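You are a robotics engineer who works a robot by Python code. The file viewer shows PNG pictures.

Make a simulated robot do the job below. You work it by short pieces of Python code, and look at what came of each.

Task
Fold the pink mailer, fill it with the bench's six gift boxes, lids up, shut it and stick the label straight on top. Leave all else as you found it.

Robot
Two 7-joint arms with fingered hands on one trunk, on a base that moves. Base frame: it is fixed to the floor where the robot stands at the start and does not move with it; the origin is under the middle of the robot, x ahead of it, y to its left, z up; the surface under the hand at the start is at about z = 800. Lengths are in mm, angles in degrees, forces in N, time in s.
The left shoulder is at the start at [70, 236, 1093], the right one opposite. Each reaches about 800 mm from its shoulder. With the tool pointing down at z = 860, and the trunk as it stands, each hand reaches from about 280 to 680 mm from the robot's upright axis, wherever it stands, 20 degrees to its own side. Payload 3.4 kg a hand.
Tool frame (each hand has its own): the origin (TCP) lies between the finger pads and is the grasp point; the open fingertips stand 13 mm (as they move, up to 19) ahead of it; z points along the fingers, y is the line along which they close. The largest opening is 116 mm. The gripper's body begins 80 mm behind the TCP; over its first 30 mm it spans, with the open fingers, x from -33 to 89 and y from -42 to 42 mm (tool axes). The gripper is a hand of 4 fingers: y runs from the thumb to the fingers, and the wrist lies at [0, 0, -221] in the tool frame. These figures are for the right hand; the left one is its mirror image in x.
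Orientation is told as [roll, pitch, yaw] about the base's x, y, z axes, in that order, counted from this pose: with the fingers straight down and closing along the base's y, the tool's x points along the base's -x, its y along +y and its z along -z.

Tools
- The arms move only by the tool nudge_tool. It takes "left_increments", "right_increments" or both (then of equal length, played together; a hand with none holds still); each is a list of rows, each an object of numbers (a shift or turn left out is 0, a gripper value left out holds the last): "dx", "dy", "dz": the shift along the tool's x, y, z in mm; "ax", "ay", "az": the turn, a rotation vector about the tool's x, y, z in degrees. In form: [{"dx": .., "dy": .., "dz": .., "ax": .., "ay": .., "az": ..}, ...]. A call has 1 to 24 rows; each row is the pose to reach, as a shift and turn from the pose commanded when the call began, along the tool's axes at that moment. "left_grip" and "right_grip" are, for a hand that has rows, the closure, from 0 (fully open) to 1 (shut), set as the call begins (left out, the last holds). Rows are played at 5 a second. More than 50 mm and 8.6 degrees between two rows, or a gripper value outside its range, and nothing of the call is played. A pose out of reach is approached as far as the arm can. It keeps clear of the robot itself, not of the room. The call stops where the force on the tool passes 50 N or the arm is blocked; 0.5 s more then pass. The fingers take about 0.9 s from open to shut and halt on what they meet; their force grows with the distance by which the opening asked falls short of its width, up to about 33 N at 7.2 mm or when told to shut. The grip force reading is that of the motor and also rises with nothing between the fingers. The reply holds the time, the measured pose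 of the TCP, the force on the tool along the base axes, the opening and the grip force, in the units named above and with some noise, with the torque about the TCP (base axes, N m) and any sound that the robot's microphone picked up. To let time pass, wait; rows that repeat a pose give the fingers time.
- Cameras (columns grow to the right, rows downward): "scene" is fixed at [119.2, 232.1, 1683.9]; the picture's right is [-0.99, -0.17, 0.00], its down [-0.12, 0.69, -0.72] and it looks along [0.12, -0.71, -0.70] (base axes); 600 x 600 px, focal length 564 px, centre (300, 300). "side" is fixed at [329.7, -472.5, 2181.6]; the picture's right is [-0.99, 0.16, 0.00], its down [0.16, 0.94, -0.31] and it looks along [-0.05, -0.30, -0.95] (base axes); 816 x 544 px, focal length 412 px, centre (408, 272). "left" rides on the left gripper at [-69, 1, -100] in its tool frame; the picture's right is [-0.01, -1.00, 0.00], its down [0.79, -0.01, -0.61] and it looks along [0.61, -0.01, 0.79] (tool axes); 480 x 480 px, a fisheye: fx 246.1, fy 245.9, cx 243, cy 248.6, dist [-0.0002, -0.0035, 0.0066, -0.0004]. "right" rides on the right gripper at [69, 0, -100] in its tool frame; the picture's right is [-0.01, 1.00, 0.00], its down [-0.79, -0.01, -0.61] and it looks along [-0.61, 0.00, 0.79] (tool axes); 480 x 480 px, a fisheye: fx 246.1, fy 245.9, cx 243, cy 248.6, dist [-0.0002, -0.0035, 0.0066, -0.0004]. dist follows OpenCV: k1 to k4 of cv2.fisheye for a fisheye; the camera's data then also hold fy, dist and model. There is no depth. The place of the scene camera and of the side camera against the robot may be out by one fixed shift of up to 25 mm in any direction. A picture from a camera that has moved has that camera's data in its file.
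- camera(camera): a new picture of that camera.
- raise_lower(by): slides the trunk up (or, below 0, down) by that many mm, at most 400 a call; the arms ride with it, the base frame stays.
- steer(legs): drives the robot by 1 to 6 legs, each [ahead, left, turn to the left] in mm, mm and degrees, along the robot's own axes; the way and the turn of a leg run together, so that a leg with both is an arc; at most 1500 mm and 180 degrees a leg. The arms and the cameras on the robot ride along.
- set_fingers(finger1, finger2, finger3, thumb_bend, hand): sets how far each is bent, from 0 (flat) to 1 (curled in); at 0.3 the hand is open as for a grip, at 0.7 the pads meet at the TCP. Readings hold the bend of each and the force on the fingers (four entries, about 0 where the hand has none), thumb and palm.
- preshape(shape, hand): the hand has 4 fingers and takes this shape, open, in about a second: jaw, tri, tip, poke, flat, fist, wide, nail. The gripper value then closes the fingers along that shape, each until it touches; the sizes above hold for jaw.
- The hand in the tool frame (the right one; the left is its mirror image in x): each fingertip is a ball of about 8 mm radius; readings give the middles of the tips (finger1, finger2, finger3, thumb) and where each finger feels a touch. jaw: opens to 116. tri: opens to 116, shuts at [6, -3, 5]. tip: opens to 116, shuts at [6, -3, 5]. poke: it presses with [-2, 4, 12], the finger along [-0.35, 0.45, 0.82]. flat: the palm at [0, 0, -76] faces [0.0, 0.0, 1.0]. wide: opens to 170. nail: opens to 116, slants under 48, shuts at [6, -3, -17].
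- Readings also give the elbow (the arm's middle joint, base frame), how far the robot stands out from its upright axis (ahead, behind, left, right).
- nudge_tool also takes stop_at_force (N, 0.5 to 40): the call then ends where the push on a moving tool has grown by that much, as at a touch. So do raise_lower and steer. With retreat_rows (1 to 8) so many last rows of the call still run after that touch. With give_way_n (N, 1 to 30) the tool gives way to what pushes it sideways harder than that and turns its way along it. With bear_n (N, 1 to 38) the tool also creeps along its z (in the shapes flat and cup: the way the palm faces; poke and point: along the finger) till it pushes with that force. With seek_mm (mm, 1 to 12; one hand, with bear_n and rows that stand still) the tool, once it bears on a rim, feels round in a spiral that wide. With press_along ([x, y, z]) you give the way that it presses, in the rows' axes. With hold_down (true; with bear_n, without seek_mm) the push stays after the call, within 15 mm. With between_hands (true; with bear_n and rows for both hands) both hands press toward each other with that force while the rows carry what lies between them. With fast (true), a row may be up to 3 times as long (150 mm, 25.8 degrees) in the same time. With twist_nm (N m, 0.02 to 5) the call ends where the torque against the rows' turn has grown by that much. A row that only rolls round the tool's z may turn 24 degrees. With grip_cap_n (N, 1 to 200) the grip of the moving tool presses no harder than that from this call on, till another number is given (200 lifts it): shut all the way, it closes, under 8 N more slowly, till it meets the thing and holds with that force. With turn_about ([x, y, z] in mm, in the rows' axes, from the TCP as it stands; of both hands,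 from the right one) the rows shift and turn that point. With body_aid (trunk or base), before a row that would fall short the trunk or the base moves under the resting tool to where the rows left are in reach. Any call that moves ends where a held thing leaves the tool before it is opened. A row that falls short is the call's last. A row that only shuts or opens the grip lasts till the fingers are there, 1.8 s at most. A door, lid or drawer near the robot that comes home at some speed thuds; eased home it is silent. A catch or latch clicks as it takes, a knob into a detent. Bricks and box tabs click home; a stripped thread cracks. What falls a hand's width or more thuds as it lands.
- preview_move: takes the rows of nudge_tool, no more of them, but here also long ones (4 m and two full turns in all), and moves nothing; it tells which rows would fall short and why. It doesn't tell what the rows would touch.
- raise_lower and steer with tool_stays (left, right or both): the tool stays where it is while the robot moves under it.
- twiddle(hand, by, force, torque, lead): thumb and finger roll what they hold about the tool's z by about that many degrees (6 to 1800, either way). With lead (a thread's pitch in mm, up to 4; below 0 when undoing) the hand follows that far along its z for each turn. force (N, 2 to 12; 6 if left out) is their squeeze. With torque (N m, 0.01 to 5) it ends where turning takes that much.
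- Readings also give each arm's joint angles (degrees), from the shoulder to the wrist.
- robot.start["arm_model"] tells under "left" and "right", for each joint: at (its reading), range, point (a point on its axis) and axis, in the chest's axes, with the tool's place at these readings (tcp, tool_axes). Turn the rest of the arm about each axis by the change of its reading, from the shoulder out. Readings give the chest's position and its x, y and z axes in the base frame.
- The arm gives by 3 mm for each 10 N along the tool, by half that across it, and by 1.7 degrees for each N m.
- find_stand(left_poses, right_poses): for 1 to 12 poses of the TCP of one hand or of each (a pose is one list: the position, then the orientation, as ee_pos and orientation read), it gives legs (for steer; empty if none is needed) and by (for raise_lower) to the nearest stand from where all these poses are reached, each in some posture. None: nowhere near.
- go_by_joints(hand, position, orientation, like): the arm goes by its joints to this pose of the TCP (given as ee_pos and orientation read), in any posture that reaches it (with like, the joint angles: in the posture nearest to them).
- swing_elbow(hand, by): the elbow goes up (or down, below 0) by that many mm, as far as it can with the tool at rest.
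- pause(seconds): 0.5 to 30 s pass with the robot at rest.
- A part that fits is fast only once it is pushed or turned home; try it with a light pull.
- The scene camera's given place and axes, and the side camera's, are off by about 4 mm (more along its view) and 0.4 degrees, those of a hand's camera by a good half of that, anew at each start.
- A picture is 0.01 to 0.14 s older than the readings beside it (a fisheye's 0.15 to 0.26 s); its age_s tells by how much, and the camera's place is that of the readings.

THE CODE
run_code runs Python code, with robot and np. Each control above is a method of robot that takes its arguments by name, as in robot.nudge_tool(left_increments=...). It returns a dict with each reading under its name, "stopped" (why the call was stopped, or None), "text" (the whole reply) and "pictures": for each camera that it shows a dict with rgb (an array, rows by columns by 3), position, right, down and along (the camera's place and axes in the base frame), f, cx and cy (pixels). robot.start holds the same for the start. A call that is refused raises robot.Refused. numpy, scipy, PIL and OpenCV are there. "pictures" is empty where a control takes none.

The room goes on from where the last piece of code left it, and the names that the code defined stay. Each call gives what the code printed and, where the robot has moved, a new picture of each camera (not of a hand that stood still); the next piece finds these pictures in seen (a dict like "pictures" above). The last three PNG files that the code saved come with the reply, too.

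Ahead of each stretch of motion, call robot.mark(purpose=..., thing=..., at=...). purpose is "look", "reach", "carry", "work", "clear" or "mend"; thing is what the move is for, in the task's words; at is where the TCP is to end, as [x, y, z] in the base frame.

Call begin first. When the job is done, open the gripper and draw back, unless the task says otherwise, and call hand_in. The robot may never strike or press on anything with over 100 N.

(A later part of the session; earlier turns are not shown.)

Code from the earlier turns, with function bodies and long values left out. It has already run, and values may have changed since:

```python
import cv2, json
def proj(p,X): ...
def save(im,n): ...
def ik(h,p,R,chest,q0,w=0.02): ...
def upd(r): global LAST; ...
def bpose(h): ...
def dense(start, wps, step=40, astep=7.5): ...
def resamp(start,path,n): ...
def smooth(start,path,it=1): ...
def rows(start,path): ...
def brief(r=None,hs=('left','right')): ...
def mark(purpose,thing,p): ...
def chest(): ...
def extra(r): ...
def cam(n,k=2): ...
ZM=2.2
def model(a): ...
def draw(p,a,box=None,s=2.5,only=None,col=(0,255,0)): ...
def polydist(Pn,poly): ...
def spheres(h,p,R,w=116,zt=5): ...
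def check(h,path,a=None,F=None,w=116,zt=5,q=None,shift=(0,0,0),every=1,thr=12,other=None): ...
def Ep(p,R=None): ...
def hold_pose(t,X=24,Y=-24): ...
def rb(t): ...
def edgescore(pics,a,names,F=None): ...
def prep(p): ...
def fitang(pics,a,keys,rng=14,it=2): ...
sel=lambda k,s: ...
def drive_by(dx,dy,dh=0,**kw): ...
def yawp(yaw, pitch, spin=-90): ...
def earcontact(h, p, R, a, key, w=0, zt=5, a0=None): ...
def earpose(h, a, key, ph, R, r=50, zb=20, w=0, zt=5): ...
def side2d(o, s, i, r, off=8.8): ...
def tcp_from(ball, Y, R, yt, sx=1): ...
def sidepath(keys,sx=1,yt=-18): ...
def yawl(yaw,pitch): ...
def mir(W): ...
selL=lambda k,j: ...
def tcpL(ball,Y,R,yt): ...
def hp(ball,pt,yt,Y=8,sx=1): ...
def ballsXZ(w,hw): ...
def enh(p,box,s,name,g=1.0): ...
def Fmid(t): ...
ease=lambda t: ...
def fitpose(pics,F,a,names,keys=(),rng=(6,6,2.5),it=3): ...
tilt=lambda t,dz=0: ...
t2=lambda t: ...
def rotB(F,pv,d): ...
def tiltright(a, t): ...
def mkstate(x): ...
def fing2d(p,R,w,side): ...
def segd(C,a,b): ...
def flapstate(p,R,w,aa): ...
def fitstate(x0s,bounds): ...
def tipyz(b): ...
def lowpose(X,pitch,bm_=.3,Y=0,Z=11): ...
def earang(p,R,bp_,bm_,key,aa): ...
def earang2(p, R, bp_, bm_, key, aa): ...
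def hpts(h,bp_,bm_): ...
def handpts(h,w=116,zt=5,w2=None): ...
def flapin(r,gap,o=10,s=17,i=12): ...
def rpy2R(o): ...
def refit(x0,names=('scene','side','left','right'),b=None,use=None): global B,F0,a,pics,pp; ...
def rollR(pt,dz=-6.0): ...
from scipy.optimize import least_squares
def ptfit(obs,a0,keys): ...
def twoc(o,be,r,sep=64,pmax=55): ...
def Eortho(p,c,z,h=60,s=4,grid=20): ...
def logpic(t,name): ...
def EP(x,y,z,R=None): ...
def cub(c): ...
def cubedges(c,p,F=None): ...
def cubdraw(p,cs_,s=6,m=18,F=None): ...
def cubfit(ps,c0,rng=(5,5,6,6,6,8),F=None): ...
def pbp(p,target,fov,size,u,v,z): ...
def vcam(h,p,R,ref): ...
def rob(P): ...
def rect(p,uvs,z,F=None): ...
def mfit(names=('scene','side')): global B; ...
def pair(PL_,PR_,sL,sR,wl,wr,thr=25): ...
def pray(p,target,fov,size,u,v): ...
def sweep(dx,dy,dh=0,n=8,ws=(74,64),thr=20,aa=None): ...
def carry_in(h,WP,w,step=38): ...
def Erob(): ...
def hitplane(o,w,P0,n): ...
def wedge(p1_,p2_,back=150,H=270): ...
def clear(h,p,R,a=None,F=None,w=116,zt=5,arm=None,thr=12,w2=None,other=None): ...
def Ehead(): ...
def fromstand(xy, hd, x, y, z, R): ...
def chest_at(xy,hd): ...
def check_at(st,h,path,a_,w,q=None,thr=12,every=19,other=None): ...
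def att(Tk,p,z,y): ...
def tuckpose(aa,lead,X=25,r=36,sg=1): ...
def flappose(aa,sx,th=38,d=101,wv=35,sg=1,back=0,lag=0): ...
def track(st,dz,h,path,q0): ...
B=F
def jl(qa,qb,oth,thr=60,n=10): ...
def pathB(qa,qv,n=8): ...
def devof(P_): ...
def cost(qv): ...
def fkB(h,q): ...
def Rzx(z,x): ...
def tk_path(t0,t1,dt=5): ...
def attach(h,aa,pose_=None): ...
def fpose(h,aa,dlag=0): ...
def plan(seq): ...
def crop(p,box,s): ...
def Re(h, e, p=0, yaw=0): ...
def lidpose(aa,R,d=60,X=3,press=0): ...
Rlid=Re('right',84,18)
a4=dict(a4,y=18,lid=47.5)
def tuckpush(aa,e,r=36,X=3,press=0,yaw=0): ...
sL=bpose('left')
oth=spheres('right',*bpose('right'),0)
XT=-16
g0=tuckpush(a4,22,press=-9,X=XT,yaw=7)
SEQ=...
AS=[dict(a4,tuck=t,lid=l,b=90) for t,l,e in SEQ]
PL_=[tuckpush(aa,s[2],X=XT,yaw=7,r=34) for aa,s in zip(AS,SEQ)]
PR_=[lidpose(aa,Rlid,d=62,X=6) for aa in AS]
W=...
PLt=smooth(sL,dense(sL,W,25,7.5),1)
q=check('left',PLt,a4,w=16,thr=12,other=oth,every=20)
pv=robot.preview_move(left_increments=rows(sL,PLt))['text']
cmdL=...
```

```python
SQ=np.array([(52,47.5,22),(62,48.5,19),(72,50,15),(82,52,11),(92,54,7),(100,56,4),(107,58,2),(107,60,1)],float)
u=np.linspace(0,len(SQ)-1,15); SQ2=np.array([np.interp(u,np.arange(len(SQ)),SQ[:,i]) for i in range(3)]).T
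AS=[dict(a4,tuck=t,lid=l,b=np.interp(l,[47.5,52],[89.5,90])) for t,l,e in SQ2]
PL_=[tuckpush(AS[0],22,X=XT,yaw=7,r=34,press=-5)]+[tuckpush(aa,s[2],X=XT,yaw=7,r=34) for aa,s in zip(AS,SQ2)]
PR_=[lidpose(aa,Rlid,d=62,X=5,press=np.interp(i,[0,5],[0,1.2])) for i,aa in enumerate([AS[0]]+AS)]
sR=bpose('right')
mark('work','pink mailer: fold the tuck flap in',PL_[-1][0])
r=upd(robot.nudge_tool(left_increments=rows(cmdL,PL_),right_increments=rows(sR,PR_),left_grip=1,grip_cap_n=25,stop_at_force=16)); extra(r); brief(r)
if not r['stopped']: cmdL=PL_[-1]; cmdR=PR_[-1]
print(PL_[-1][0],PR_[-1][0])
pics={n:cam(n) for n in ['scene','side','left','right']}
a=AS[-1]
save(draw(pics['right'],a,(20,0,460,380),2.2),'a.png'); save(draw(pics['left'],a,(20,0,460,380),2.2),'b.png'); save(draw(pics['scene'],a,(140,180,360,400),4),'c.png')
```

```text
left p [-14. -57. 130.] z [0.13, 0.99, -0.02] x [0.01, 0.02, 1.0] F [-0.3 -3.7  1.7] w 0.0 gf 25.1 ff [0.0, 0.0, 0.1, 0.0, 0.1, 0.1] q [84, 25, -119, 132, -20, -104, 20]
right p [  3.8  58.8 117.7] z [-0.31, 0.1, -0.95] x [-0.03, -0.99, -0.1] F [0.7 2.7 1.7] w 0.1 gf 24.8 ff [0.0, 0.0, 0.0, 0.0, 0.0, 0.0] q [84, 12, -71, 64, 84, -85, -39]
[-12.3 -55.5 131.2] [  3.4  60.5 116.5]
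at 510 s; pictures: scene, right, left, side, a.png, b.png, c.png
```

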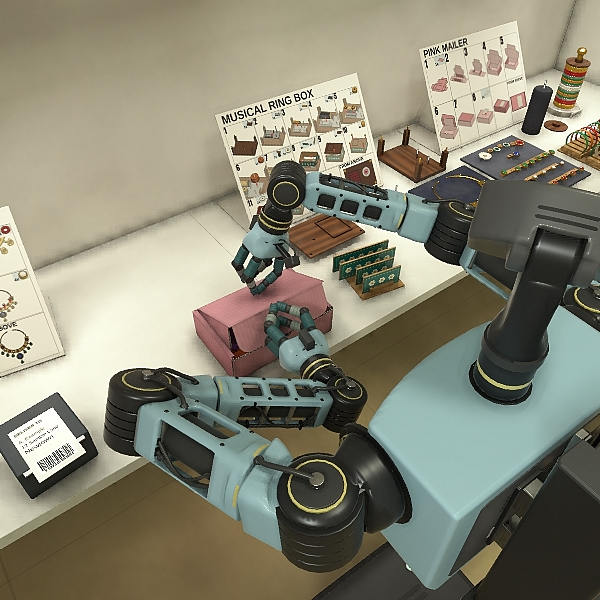

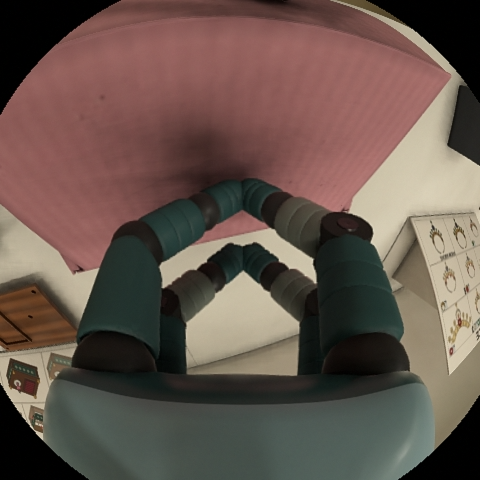

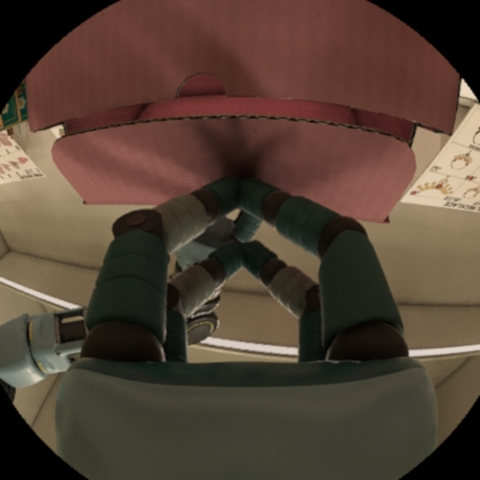

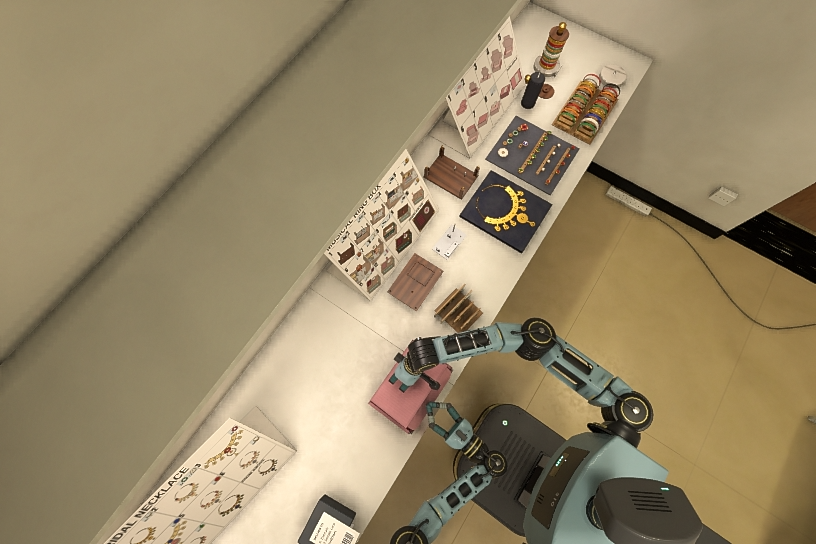

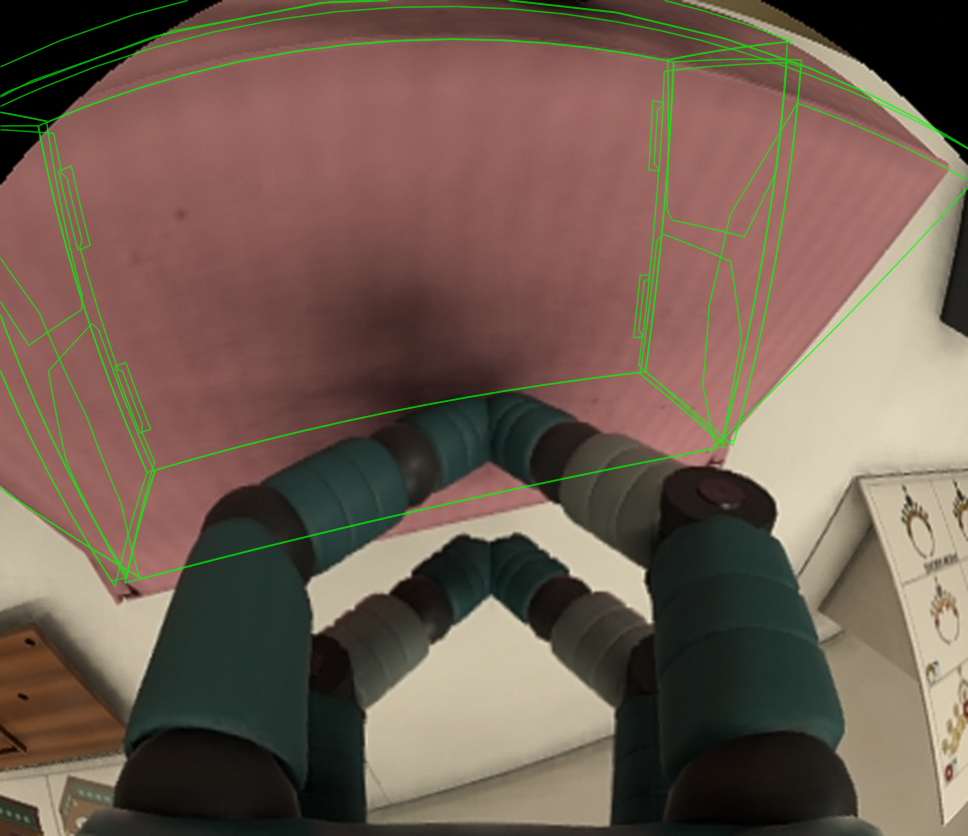

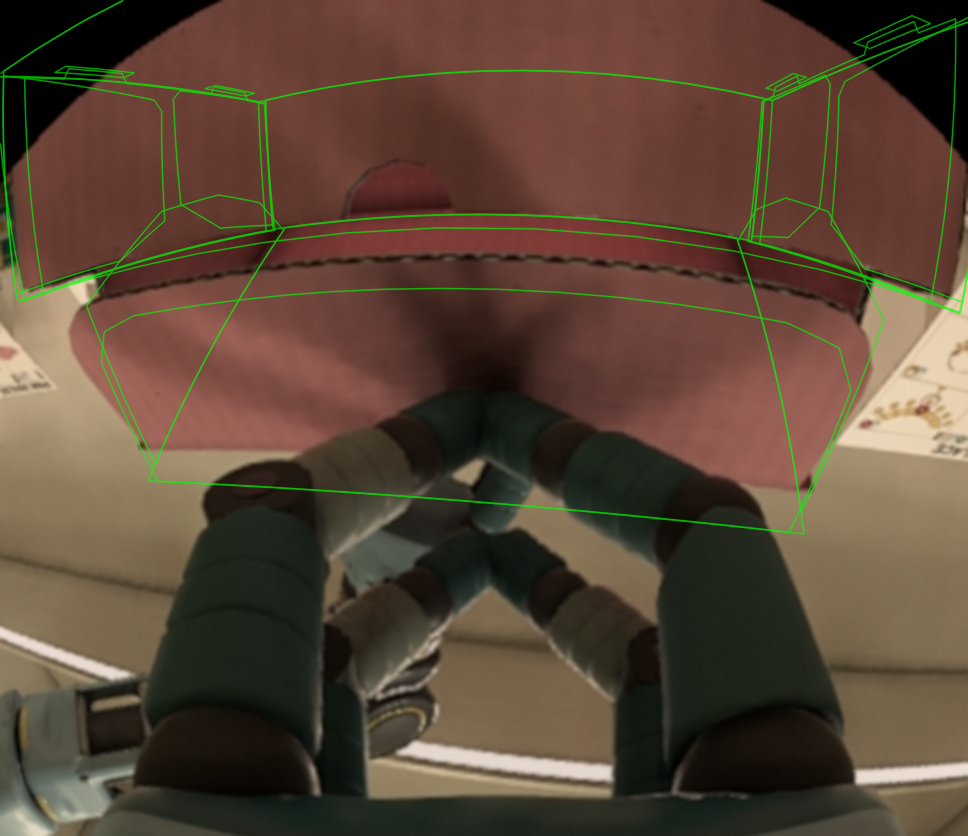

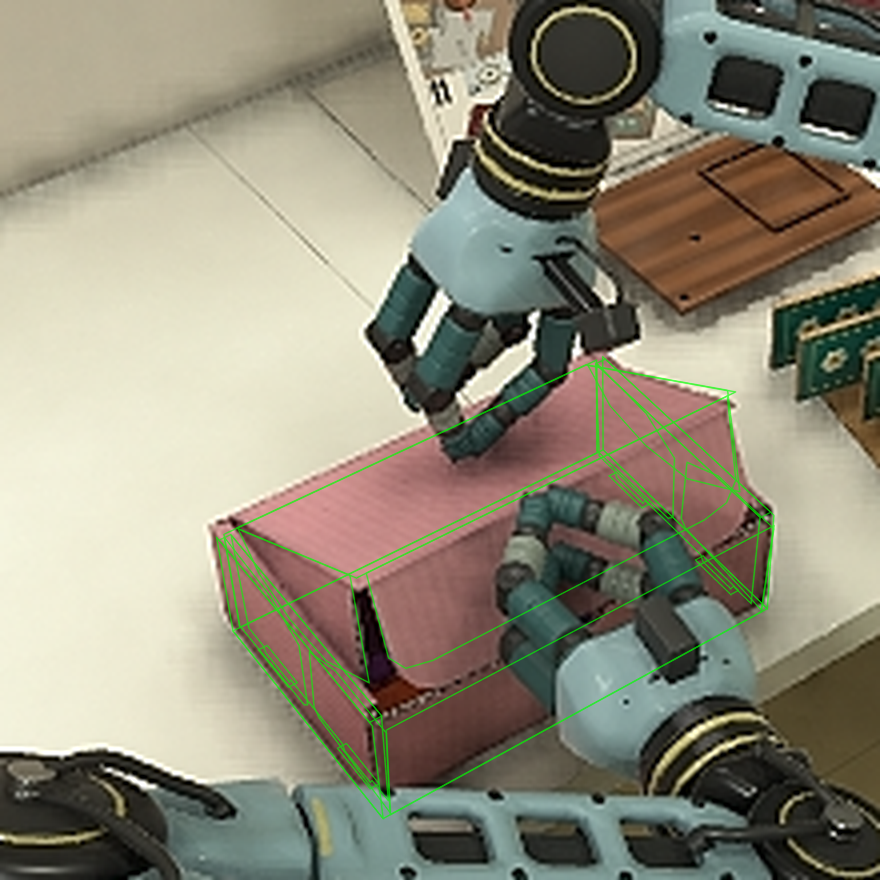

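```python
pics={n:cam(n,4) for n in ['scene','side','left','right']}
def gcrop(p,box,s,g=10):
    im=crop(p,box,s).copy(); ov=im.copy()
    for x in range(int(np.ceil(box[0]/g)*g),box[2],g):
        c=int(round((x+0.5-box[0])*s-0.5)); cv2.line(ov,(c,0),(c,im.shape[0]),(0,200,255),1)
    for y in range(int(np.ceil(box[1]/g)*g),box[3],g):
        c=int(round((y+0.5-box[1])*s-0.5)); cv2.line(ov,(0,c),(im.shape[1],c),(0,200,255),1)
    im=cv2.addWeighted(ov,0.25,im,0.75,0)
    for x in range(int(np.ceil(box[0]/g)*g),box[2],g): cv2.putText(im,str(x),(int((x+0.5-box[0])*s)+1,10),0,0.35,(0,255,0),1)
    for y in range(int(np.ceil(box[1]/g)*g),box[3],g): cv2.putText(im,str(y),(1,int((y+0.5-box[1])*s)-1),0,0.35,(0,255,0),1)
    return im
a=dict(AS[-1],y=26,lid=66,tuck=96,b=89)
a=fitang([pics['left'],pics['scene'],pics['side']],a,['tuck','lid','tuck'],rng=5,it=2)
save(draw(pics['right'],a,(20,0,480,300),2.4),'a.png'); save(draw(pics['left'],a,(10,40,480,250),2.6),'b.png'); save(draw(pics['scene'],a,(180,255,350,395),6),'c.png')
```

```text
{'tuck': 89.0, 'lid': 66.0}
at 510 s; pictures: a.png, b.png, c.png
```

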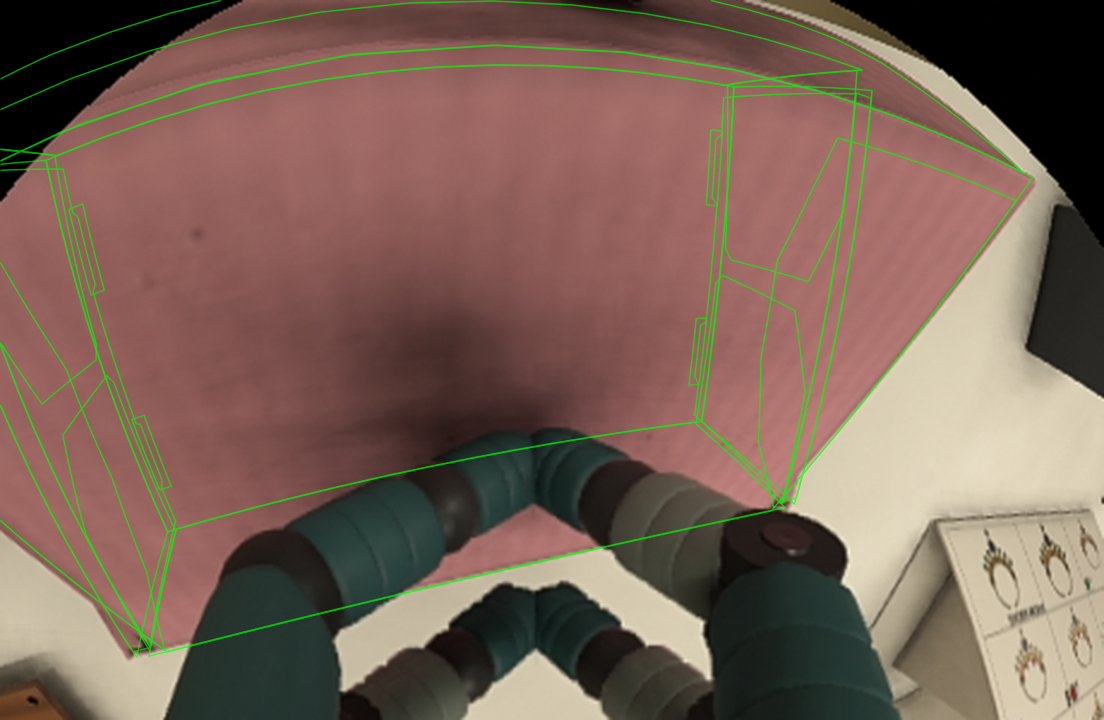

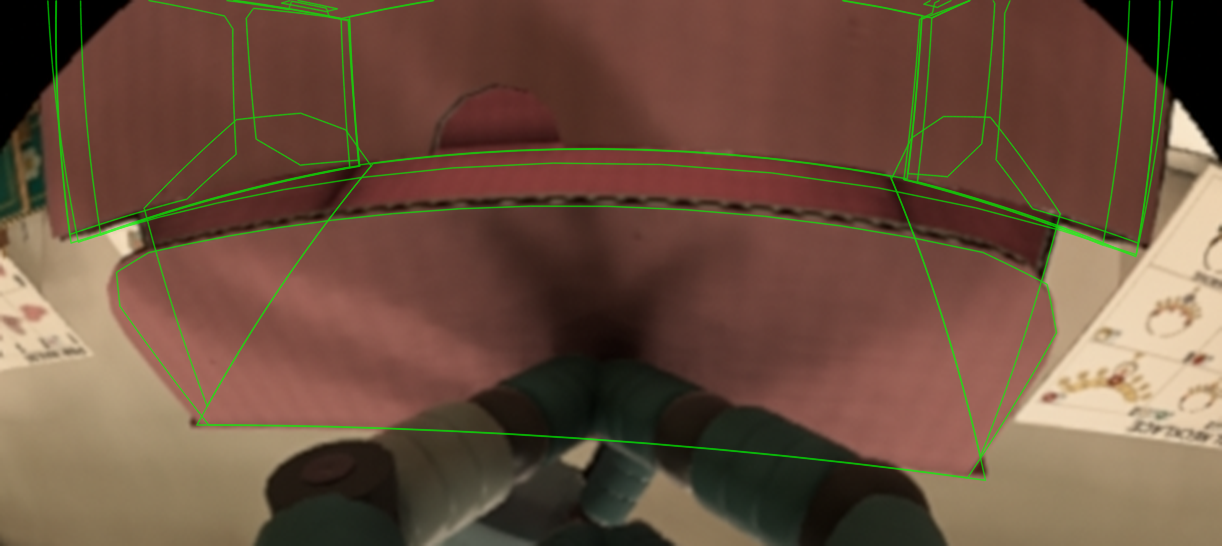

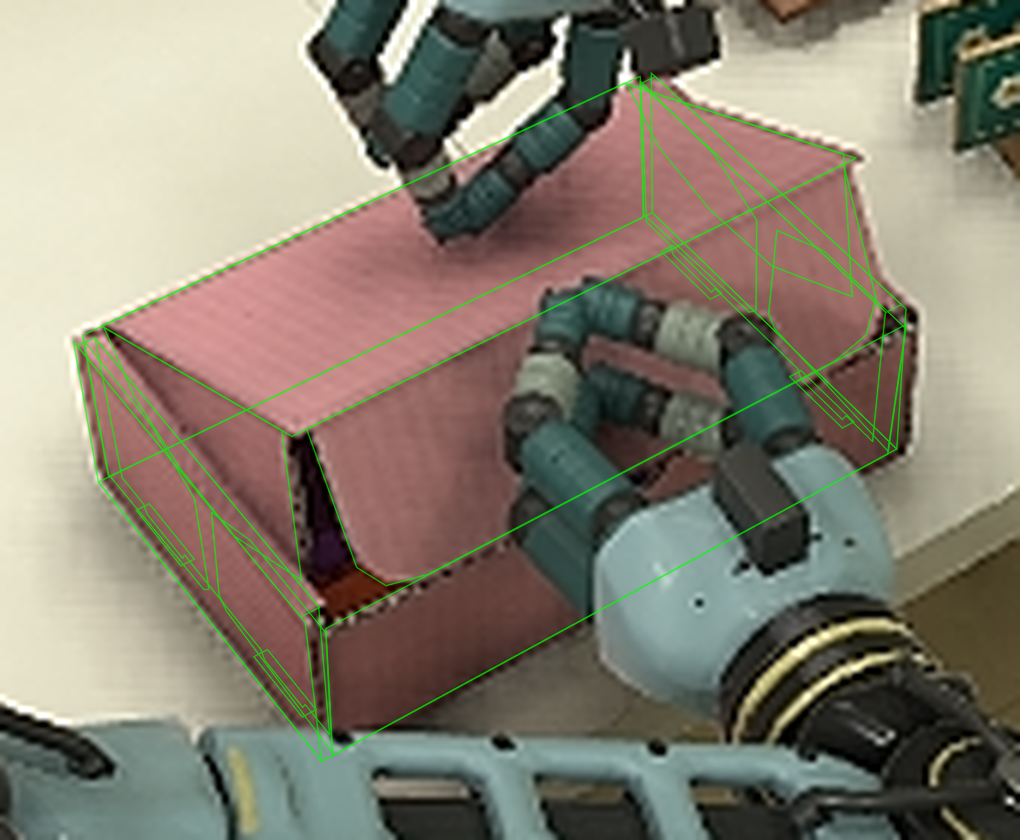

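```python
S0=dict(a,y=26,b=89,lid=66,tuck=89)
def sph(aa,panel,along,X=0,off=9.5):
    T=model(aa)[1][panel]; return T[:3,:3]@np.array([X,(287 if panel=='tuck' else 141.8)+along,ZM-off])+T[:3,3]
def where(aa):
    p,R=bpose('left'); c=p+R@[-19,0,4.5]; T=model(aa)[1]['tuck']; l=T[:3,:3].T@(c-T[:3,3])
    p,R=bpose('right'); c=p+R@[19,-4.5,4.5]; c2=p+R@[19,4.5,4.5]; T=model(aa)[1]['lid']; m=T[:3,:3].T@(c-T[:3,3]); m2=T[:3,:3].T@(c2-T[:3,3])
    M=model(aa)[0]
    print('left r %.1f off %.1f | right d %.1f off %.1f/%.1f | tuck tip'%(l[1]-287,ZM-l[2],m[1]-141.8,ZM-m[2],ZM-m2[2]),M['tuck'][3,1:].round(1),'front top',M['f'][1,1:].round(1)); return l[1]-287,m[1]-141.8
r0,d0=where(S0)
ss=np.linspace(0,1,8)[1:]
AS=[dict(S0,lid=66-2.3*min(1,s*1.6),tuck=89+21*s) for s in ss]
PL_=[(cmdL[0]+sph(aa,'tuck',r0-2.6*s)-sph(S0,'tuck',r0),cmdL[1]) for aa,s in zip(AS,ss)]
PR_=[(cmdR[0]+sph(aa,'lid',d0+1.0*s,off=9.5-0.8*s)-sph(S0,'lid',d0),cmdR[1]) for aa,s in zip(AS,ss)]
print([(p[0]-cmdL[0]).round(1).tolist() for p in PL_]); print([(p[0]-cmdR[0]).round(1).tolist() for p in PR_])
mark('work','pink mailer: push the tuck flap in',PL_[-1][0])
r=upd(robot.nudge_tool(left_increments=rows(cmdL,PL_),right_increments=rows(cmdR,PR_),stop_at_force=10)); extra(r); brief(r)
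if not r['stopped']: cmdL=PL_[-1]; cmdR=PR_[-1]
pics={n:cam(n,3) for n in ['scene','side','left','right']}
a=AS[-1]; where(a)
save(draw(pics['right'],a,(20,0,480,300),2.4),'a.png'); save(draw(pics['left'],a,(10,40,480,250),2.6),'b.png'); save(draw(pics['scene'],a,(180,255,350,395),6),'c.png')
```

```text
left r 28.4 off 10.5 | right d 71.4 off 10.5/13.1 | tuck tip [-56.9  76.8] front top [-51.7  70.1]
[[-0.0, 1.7, 0.7], [-0.0, 3.3, 1.4], [-0.1, 5.0, 2.1], [-0.1, 6.7, 2.9], [-0.1, 8.2, 2.9], [-0.1, 9.5, 2.5], [-0.1, 10.9, 2.2]]
[[-0.0, 0.2, 0.5], [-0.0, 0.4, 1.0], [-0.0, 0.6, 1.5], [-0.0, 0.7, 2.1], [-0.0, 0.7, 2.2], [-0.0, 0.5, 2.2], [-0.0, 0.4, 2.2]]
left p [-14.  -45.8 132.9] z [0.13, 0.99, -0.02] x [0.01, 0.02, 1.0] F [-0.3 -4.4  1.1] w 0.0 gf 25.3 ff [0.1, 0.1, 0.1, 0.1, 0.0, 0.0] q [85, 26, -118, 130, -19, -102, 20]
right p [  4.4  58.8 119.7] z [-0.31, 0.1, -0.94] x [-0.03, -0.99, -0.1] F [-1.1  2.1  2.7] w 0.1 gf 25.1 ff [0.0, 0.0, 0.0, 0.1, 0.1, 0.1] q [84, 12, -71, 64, 84, -85, -39]
left r 24.8 off 10.2 | right d 72.8 off 9.3/11.9 | tuck tip [-35.3  76.4] front top [-51.7  70.1]
at 512 s; pictures: scene, left, side, a.png, b.png, c.png
```

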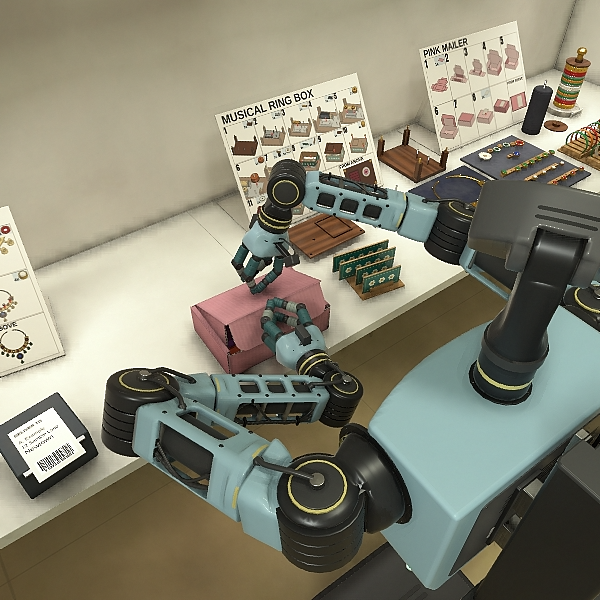

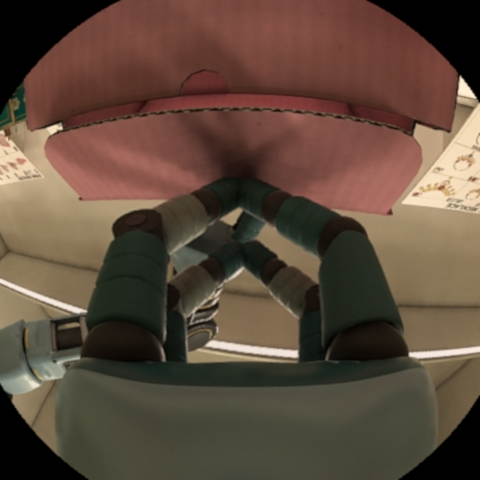

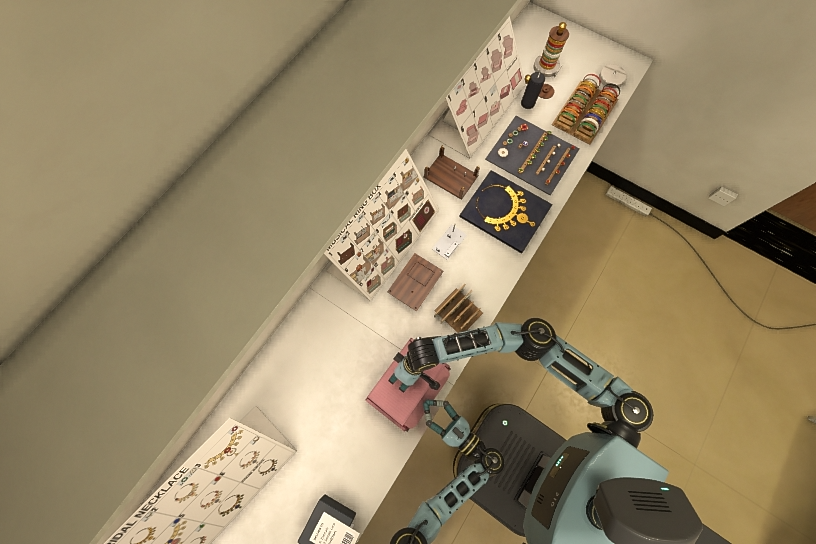

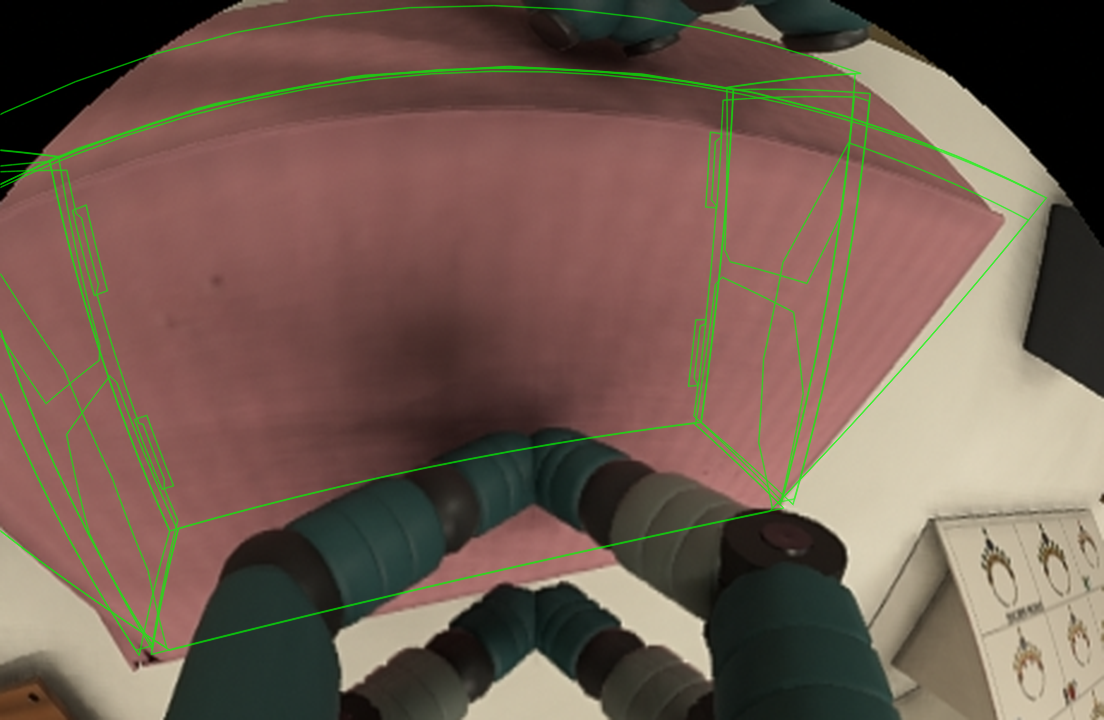

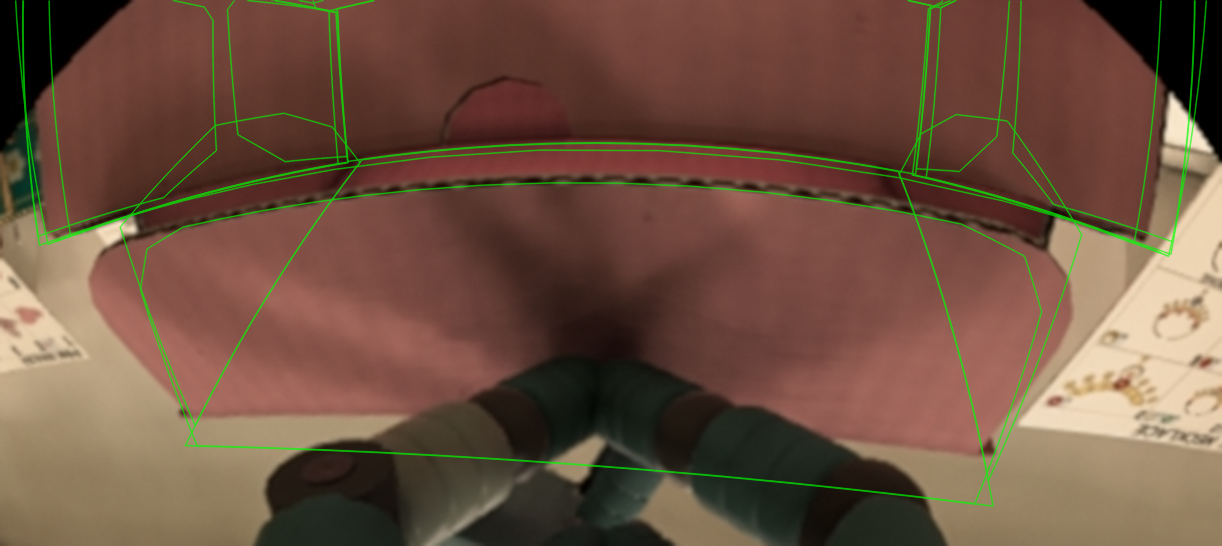

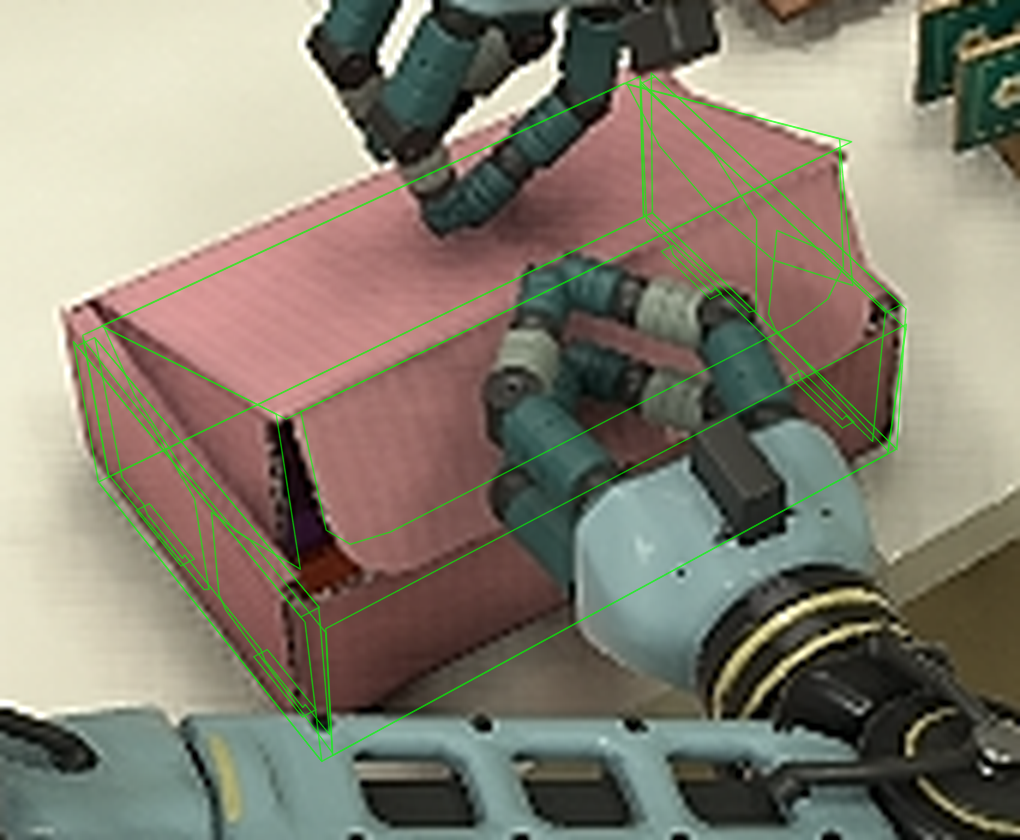

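```python
def lsfit(obs,a0,keys,w=0.05):
    # obs: (camera, panel, vertex index, uv)
    def f(x):
        M,_=model(dict(a0,**dict(zip(keys,x)))); return np.concatenate([proj(pics[c],B.w(M[n][i][None]))[0]-np.array(uv) for c,n,i,uv in obs]+[w*(x-np.array([a0[k] for k in keys]))])
    s=least_squares(f,[a0[k] for k in keys]); print(dict(zip(keys,s.x.round(1))),s.fun[:2*len(obs)].round(1).tolist()); return dict(a0,**dict(zip(keys,s.x)))
cr=lambda u,v:(20+u/2.4-0.3,v/2.4-0.3); cl=lambda u,v:(10+u/2.6-0.3,40+v/2.6-0.3); cs=lambda u,v:(180+u/6-0.42,255+v/6-0.42)
obs=[('right','lid',2,cr(1001,216)),('right','lid',0,cr(166,657)),('left','lid',1,cl(186,411)),('left','lid',2,cl(990,450)),('left','f',1,cl(64,236)),('left','f',2,cl(1140,238))]
a=lsfit(obs,dict(S0,y=36,tz=-2,x=3.5,f=85.5),['x','y','tz','lid','f'])
a=fitang([pics['left'],pics['scene']],dict(a,tuck=90),['tuck'],rng=6,it=2); where(a)
save(draw(pics['right'],a,(20,0,480,300),2.4),'a.png'); save(draw(pics['left'],a,(10,40,480,250),2.6),'b.png'); save(draw(pics['scene'],a,(180,255,350,395),6),'c.png')
```

```text
{'x': np.float64(4.4), 'y': np.float64(35.3), 'tz': np.float64(-1.2), 'lid': np.float64(68.1), 'f': np.float64(85.6)} [1.0, 0.9, 1.1, 3.0, -2.3, 0.2, 2.6, 0.7, -1.3, 0.3, -1.5, 0.7]
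{'tuck': 81.0}
left r 21.0 off 8.6 | right d 80.3 off 11.3/13.8 | tuck tip [-57.8  75.1] front top [-45.8  70.1]
at 512 s; pictures: a.png, b.png, c.png
```

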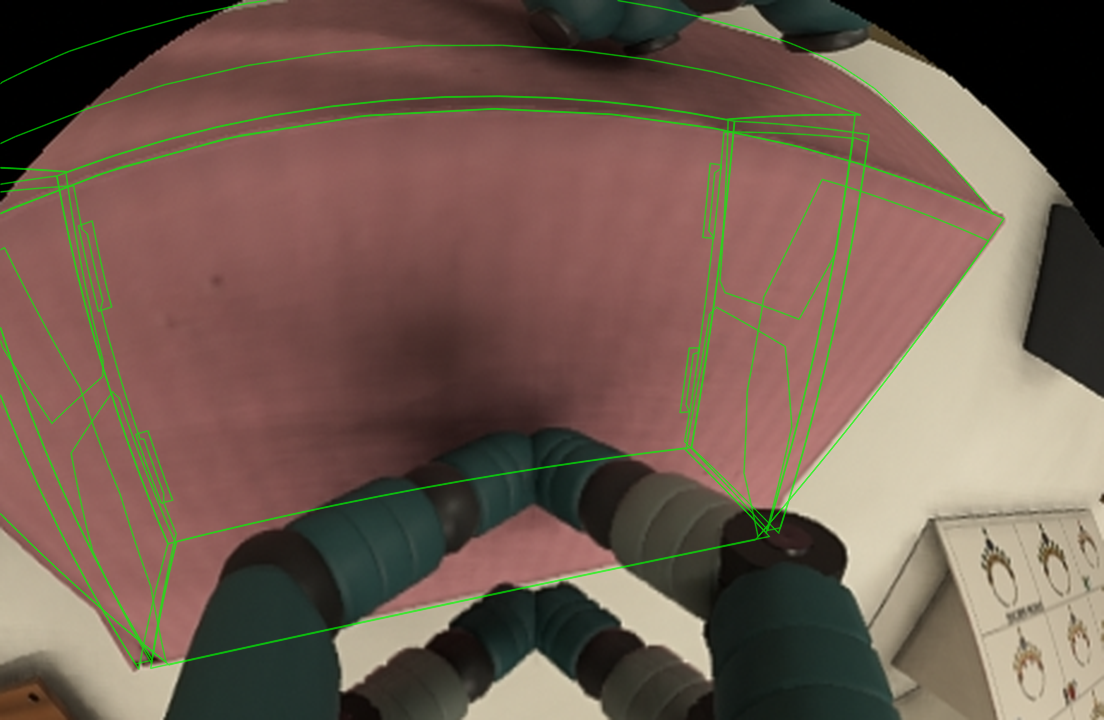

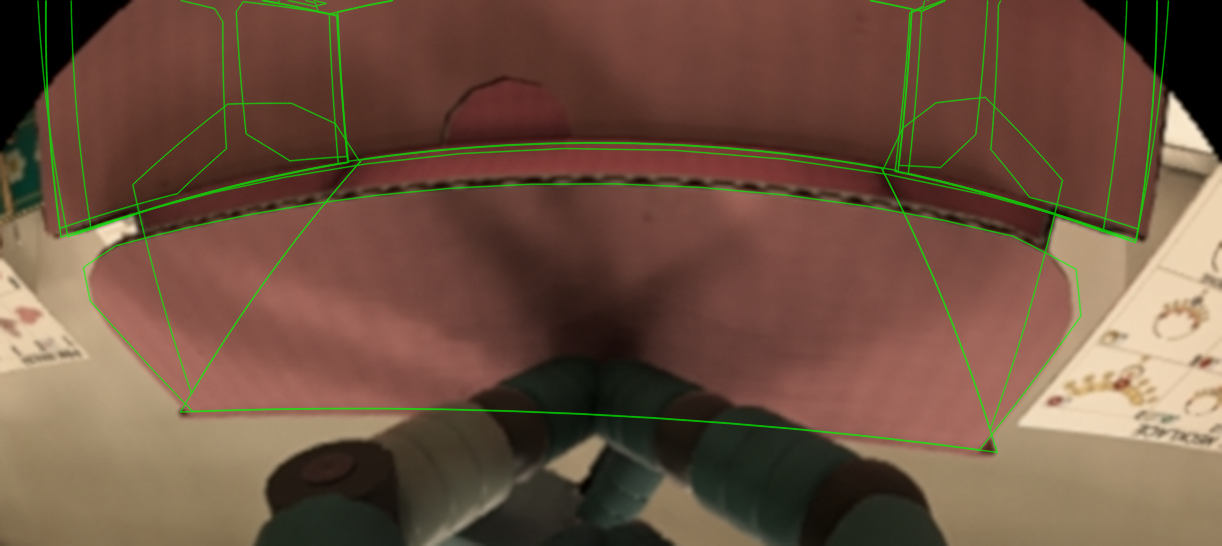

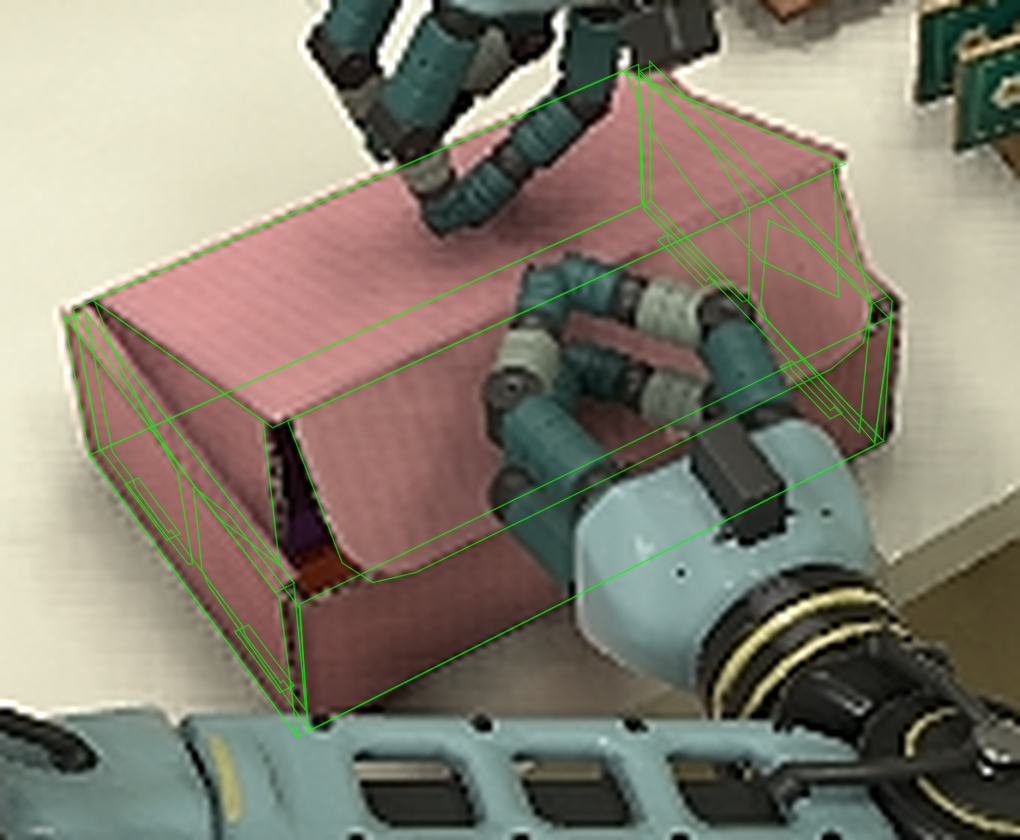

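```python
S1=dict(a,y=35,lid=68,tuck=82)
XC=-8
def sphpose(h,c,R,pair_):   # put the middle of a closed finger pair at c
    return (np.array(c,float)-R@np.array([pair_,0,4.5]),R)
def vblock(aa,r,e,yaw=3):
    c=sph(aa,'tuck',r,X=XC-aa['x']); return sphpose('left',c,Re('left',e,0,yaw),-19)
sL=bpose('left'); sR=bpose('right')
cL0=sL[0]+sL[1]@[-19,0,4.5]
S2=dict(S1,lid=60,tuck=54); gV=vblock(S2,38,46); c2=gV[0]+gV[1]@[-19,0,4.5]
PLm=[sphpose('left',cL0+np.array([0,-14,4])*s,Re('left',1+2*s,0,7),-19) for s in (0.25,0.5,0.75,1)]
c1=cL0+[0,-14,4]
for s in np.linspace(0,1,11)[1:]:
    PLm.append(sphpose('left',c1+(c2-c1)*s,Re('left',3+43*np.interp(s,[0,0.3,1],[0,0.12,1]),0,7-4*s),-19))
Rb=Re('right',79,24)
def backpose(aa,gap,Z=60):
    T=model(aa)[1]['b']; c=T[:3,:3]@np.array([XC-aa['x'],73.5+Z-2.2,ZM-9.5-gap])+T[:3,3]; return sphpose('right',c,Rb,19)
gB=backpose(S1,7); print(gB[0])
Wr=[(sR[0]+[0,14,6],Re('right',83,19)),(np.array([0,108,120.]),Re('right',81,21)),(np.array([-4,140,98.]),Rb),gB]
PRm=[sR]*3+resamp(sR,smooth(sR,dense(sR,Wr,14,5),1),11)
Am=[dict(S1,tuck=t) for t in (75,68,61,55)]+[dict(S1,tuck=54,lid=l) for l in np.linspace(68,60,11)[1:]]
check('left',PLm,Am,w=0,thr=9); check('right',PRm,Am,w=0,thr=12); pair(PLm,PRm,sL,sR,0,0,thr=35)
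print(clear('right',*gB,dict(S1,lid=54),w=0,thr=25))
print(robot.preview_move(left_increments=rows(sL,PLm),right_increments=rows(sR,PRm))['text'][:150])
```

```text
[ -2.8 144.   67.1]
0 [-14. -49. 134.] [84, 26, -118, 130, -19, -102, 19]  {'fing-tuck': 7, 'tip-tuck': 0}
1 [-14. -53. 135.] [84, 26, -117, 131, -18, -103, 19]  {'fing-tuck': 6, 'tip-tuck': 0}
2 [-14. -56. 136.] [84, 26, -117, 132, -17, -103, 19]  {'fing-tuck': 5, 'tip-tuck': 0}
3 [-14. -59. 137.] [84, 26, -117, 133, -17, -104, 18]  {'fing-tuck': 4, 'tip-tuck': 0}
4 [-14. -58. 139.] [85, 26, -115, 133, -14, -103, 17]  {'fing-tuck': 4, 'tip-tuck': -1}
5 [-13. -58. 141.] [85, 26, -113, 134, -11, -103, 17]  {'fing-tuck': 4, 'tip-tuck': -1}
6 [-13. -57. 144.] [85, 26, -111, 134, -8, -103, 16]  {'fing-tuck': 4, 'tip-tuck': -1}
7 [-12. -55. 146.] [86, 27, -107, 135, 0, -101, 13]  {'fing-tuck': 5, 'tip-tuck': -1}
8 [-12. -53. 148.] [86, 28, -102, 135, 9, -100, 11]  {'fing-tuck': 6, 'tip-tuck': -1}
9 [-11. -50. 150.] [86, 28, -97, 134, 17, -99, 9]  {'fing-tuck': 7, 'tip-tuck': 0}
10 [-11. -48. 151.] [87, 28, -93, 132, 25, -98, 6]  {'fing-tuck': 7, 'tip-tuck': 0}
11 [-10. -46. 153.] [87, 28, -89, 129, 33, -97, 3]  {'fing-tuck': 8, 'tip-tuck': 0}
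12 [-10. -45. 154.] [87, 28, -86, 127, 40, -97, 0]  {'fing-tuck': 8, 'tip-tuck': 0}
13 [ -9. -43. 156.] [88, 27, -83, 123, 47, -97, -2]  {'fing-tuck': 9, 'tip-tuck': 0}
0 [  4.  59. 120.] [84, 12, -71, 64, 84, -85, -39]  {'fing-lid': 7, 'tip-lid': 1}
1 [  4.  59. 120.] [84, 12, -71, 64, 84, -85, -39]  {'fing-lid': 7, 'tip-lid': 1}
2 [  4.  59. 120.] [84, 12, -71, 64, 84, -85, -39]  {'fing-lid': 7, 'tip-lid': 1}
3 [  4.  66. 123.] [84, 11, -71, 62, 84, -85, -40]  {'tip-lid': 6}
4 [  4.  74. 124.] [85, 10, -71, 59, 84, -84, -42]  {'tip-lid': 10}
5 [  3.  85. 124.] [85, 9, -71, 56, 84, -83, -44]  {}
6 [  1.  96. 122.] [85, 7, -70, 51, 83, -82, -46]  {}
7 [  0. 108. 119.] [85, 4, -70, 46, 83, -80, -49]  {}
8 [ -1. 119. 113.] [85, 2, -70, 41, 84, -78, -52]  {}
9 [ -3. 129. 105.] [85, 0, -69, 35, 84, -76, -56]  {}
10 [ -4. 138.  97.] [85, -2, -69, 31, 84, -74, -59]  {'tip-b': 10, 'tip-lid': 10}
11 [ -4. 141.  88.] [85, -4, -69, 26, 84, -73, -61]  {'fing-b': 8, 'tip-b': 6, 'fing-lid': 8, 'tip-lid': 6}
12 [ -3. 143.  77.] [84, -5, -69, 24, 84, -72, -63]  {'knuck-b': 11, 'fing-b': 4, 'tip-b': 6, 'knuck-lid': 10, 'fing-lid': 4, 'tip-lid': 6}
13 [ -3. 144.  67.] [84, -7, -69, 21, 84, -71, -65]  {'knuck-b': 3, 'fing-b': 2, 'tip-b': 8, 'knuck-lid': 2, 'fing-lid': 1, 'tip-lid': 9}
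hand-hand {}
{'knuck-b': 3, 'fing-b': 2, 'tip-b': 8, 'knuck-lid': 2, 'fing-lid': 1, 'cam-lid': 12, 'tip-lid': 9}
every row is in reach
left fingertips at the last pose, as now bent (base frame): [[262.0, -476.0, 940.0], [282.0, -494.0, 966.0], [289.0, -488.0, 966
at 512 s; pictures: scene, side
```

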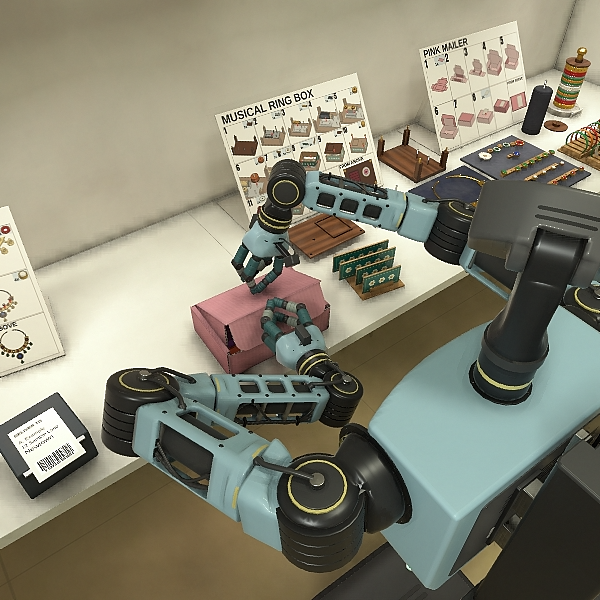

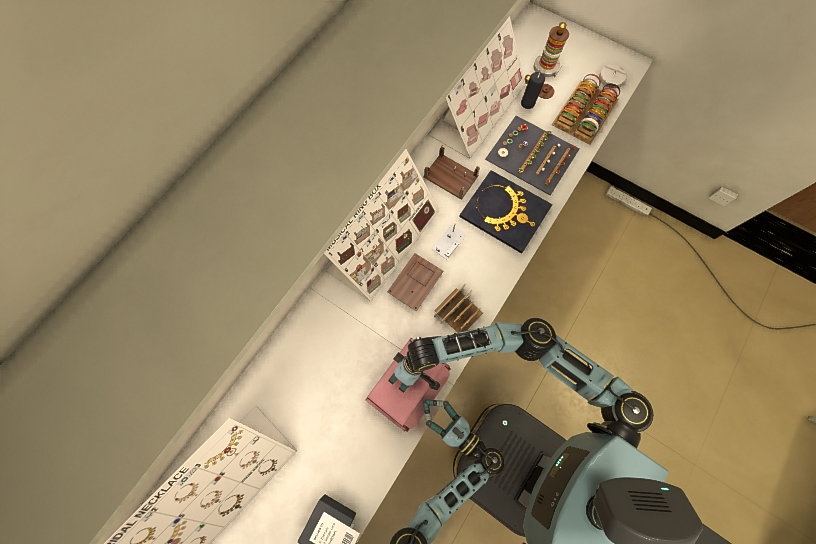

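```python
for e,ln,yw,Z in ((75,14,4,62),(75,16,8,63),(73,12,5,63),(76,18,8,63),(72,8,3,63)):
    Rb=Re('right',e,ln,yw); gB=backpose(S1,7,Z); q,er,pts=ik('right',B.w(gB[0]),B.R@gB[1],chest(),[84,-7,-69,21,84,-71,-65])
    nm,P_,rad=handpts('right',0); P_=gB[0]+P_@gB[1].T; M=model(dict(S1,lid=58))[0]; d=np.minimum(polydist(P_,M['b']),polydist(P_,M['lid']))-rad; i=np.argsort(d)[:3]
    print((e,ln,yw,Z),gB[0].round(),q.round().tolist(),round(er,1),clear('right',*gB,dict(S1,lid=58),w=0,thr=25),[(nm[j],P_[j].round().tolist(),round(d[j],1)) for j in i])
```

```text
(75, 14, 4, 62) [ -5. 144.  71.] [86.0, -10.0, -74.0, 22.0, 79.0, -72.0, -63.0] 0.0 {'knuck-b': 11, 'fing-b': 4, 'tip-b': 7, 'knuck-lid': 11, 'fing-lid': 4, 'cam-lid': 18, 'tip-lid': 9} [('fing', [-18.0, 123.0, 74.0], np.float64(3.9)), ('fing', [21.0, 123.0, 75.0], np.float64(4.3)), ('fing', [11.0, 125.0, 67.0], np.float64(6.0))]
(75, 16, 8, 63) [ -6. 144.  72.] [86.0, -11.0, -72.0, 18.0, 81.0, -72.0, -70.0] 0.0 {'knuck-b': 12, 'fing-b': 4, 'tip-b': 7, 'knuck-lid': 12, 'fing-lid': 4, 'cam-lid': 19, 'tip-lid': 8} [('fing', [-18.0, 122.0, 76.0], np.float64(3.7)), ('fing', [21.0, 125.0, 75.0], np.float64(6.2)), ('tip', [-14.0, 125.0, 64.0], np.float64(6.5))]
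(73, 12, 5, 63) [ -6. 143.  72.] [85.0, -7.0, -76.0, 29.0, 77.0, -72.0, -59.0] 0.0 {'knuck-b': 13, 'fing-b': 4, 'tip-b': 7, 'knuck-lid': 12, 'fing-lid': 4, 'cam-lid': 15, 'tip-lid': 8} [('fing', [-19.0, 122.0, 75.0], np.float64(3.5)), ('fing', [20.0, 123.0, 77.0], np.float64(4.7)), ('fing', [11.0, 125.0, 69.0], np.float64(6.0))]
(76, 18, 8, 63) [ -6. 144.  71.] [87.0, -13.0, -70.0, 12.0, 83.0, -72.0, -74.0] 1.0 {'knuck-b': 11, 'fing-b': 4, 'tip-b': 7, 'knuck-lid': 11, 'fing-lid': 4, 'cam-lid': 21, 'tip-lid': 8} [('fing', [-17.0, 122.0, 76.0], np.float64(4.1)), ('fing', [22.0, 125.0, 74.0], np.float64(6.3)), ('tip', [-14.0, 125.0, 65.0], np.float64(6.5))]
(72, 8, 3, 63) [ -6. 143.  73.] [86.0, -8.0, -78.0, 29.0, 74.0, -73.0, -55.0] 0.0 {'knuck-b': 14, 'fing-b': 3, 'tip-b': 7, 'knuck-lid': 13, 'fing-lid': 3, 'cam-lid': 13, 'tip-lid': 9} [('fing', [-20.0, 123.0, 74.0], np.float64(3.4)), ('fing', [19.0, 121.0, 78.0], np.float64(4.3)), ('fing', [10.0, 124.0, 70.0], np.float64(5.2))]
at 512 s; pictures: none, as the robot has not moved
```

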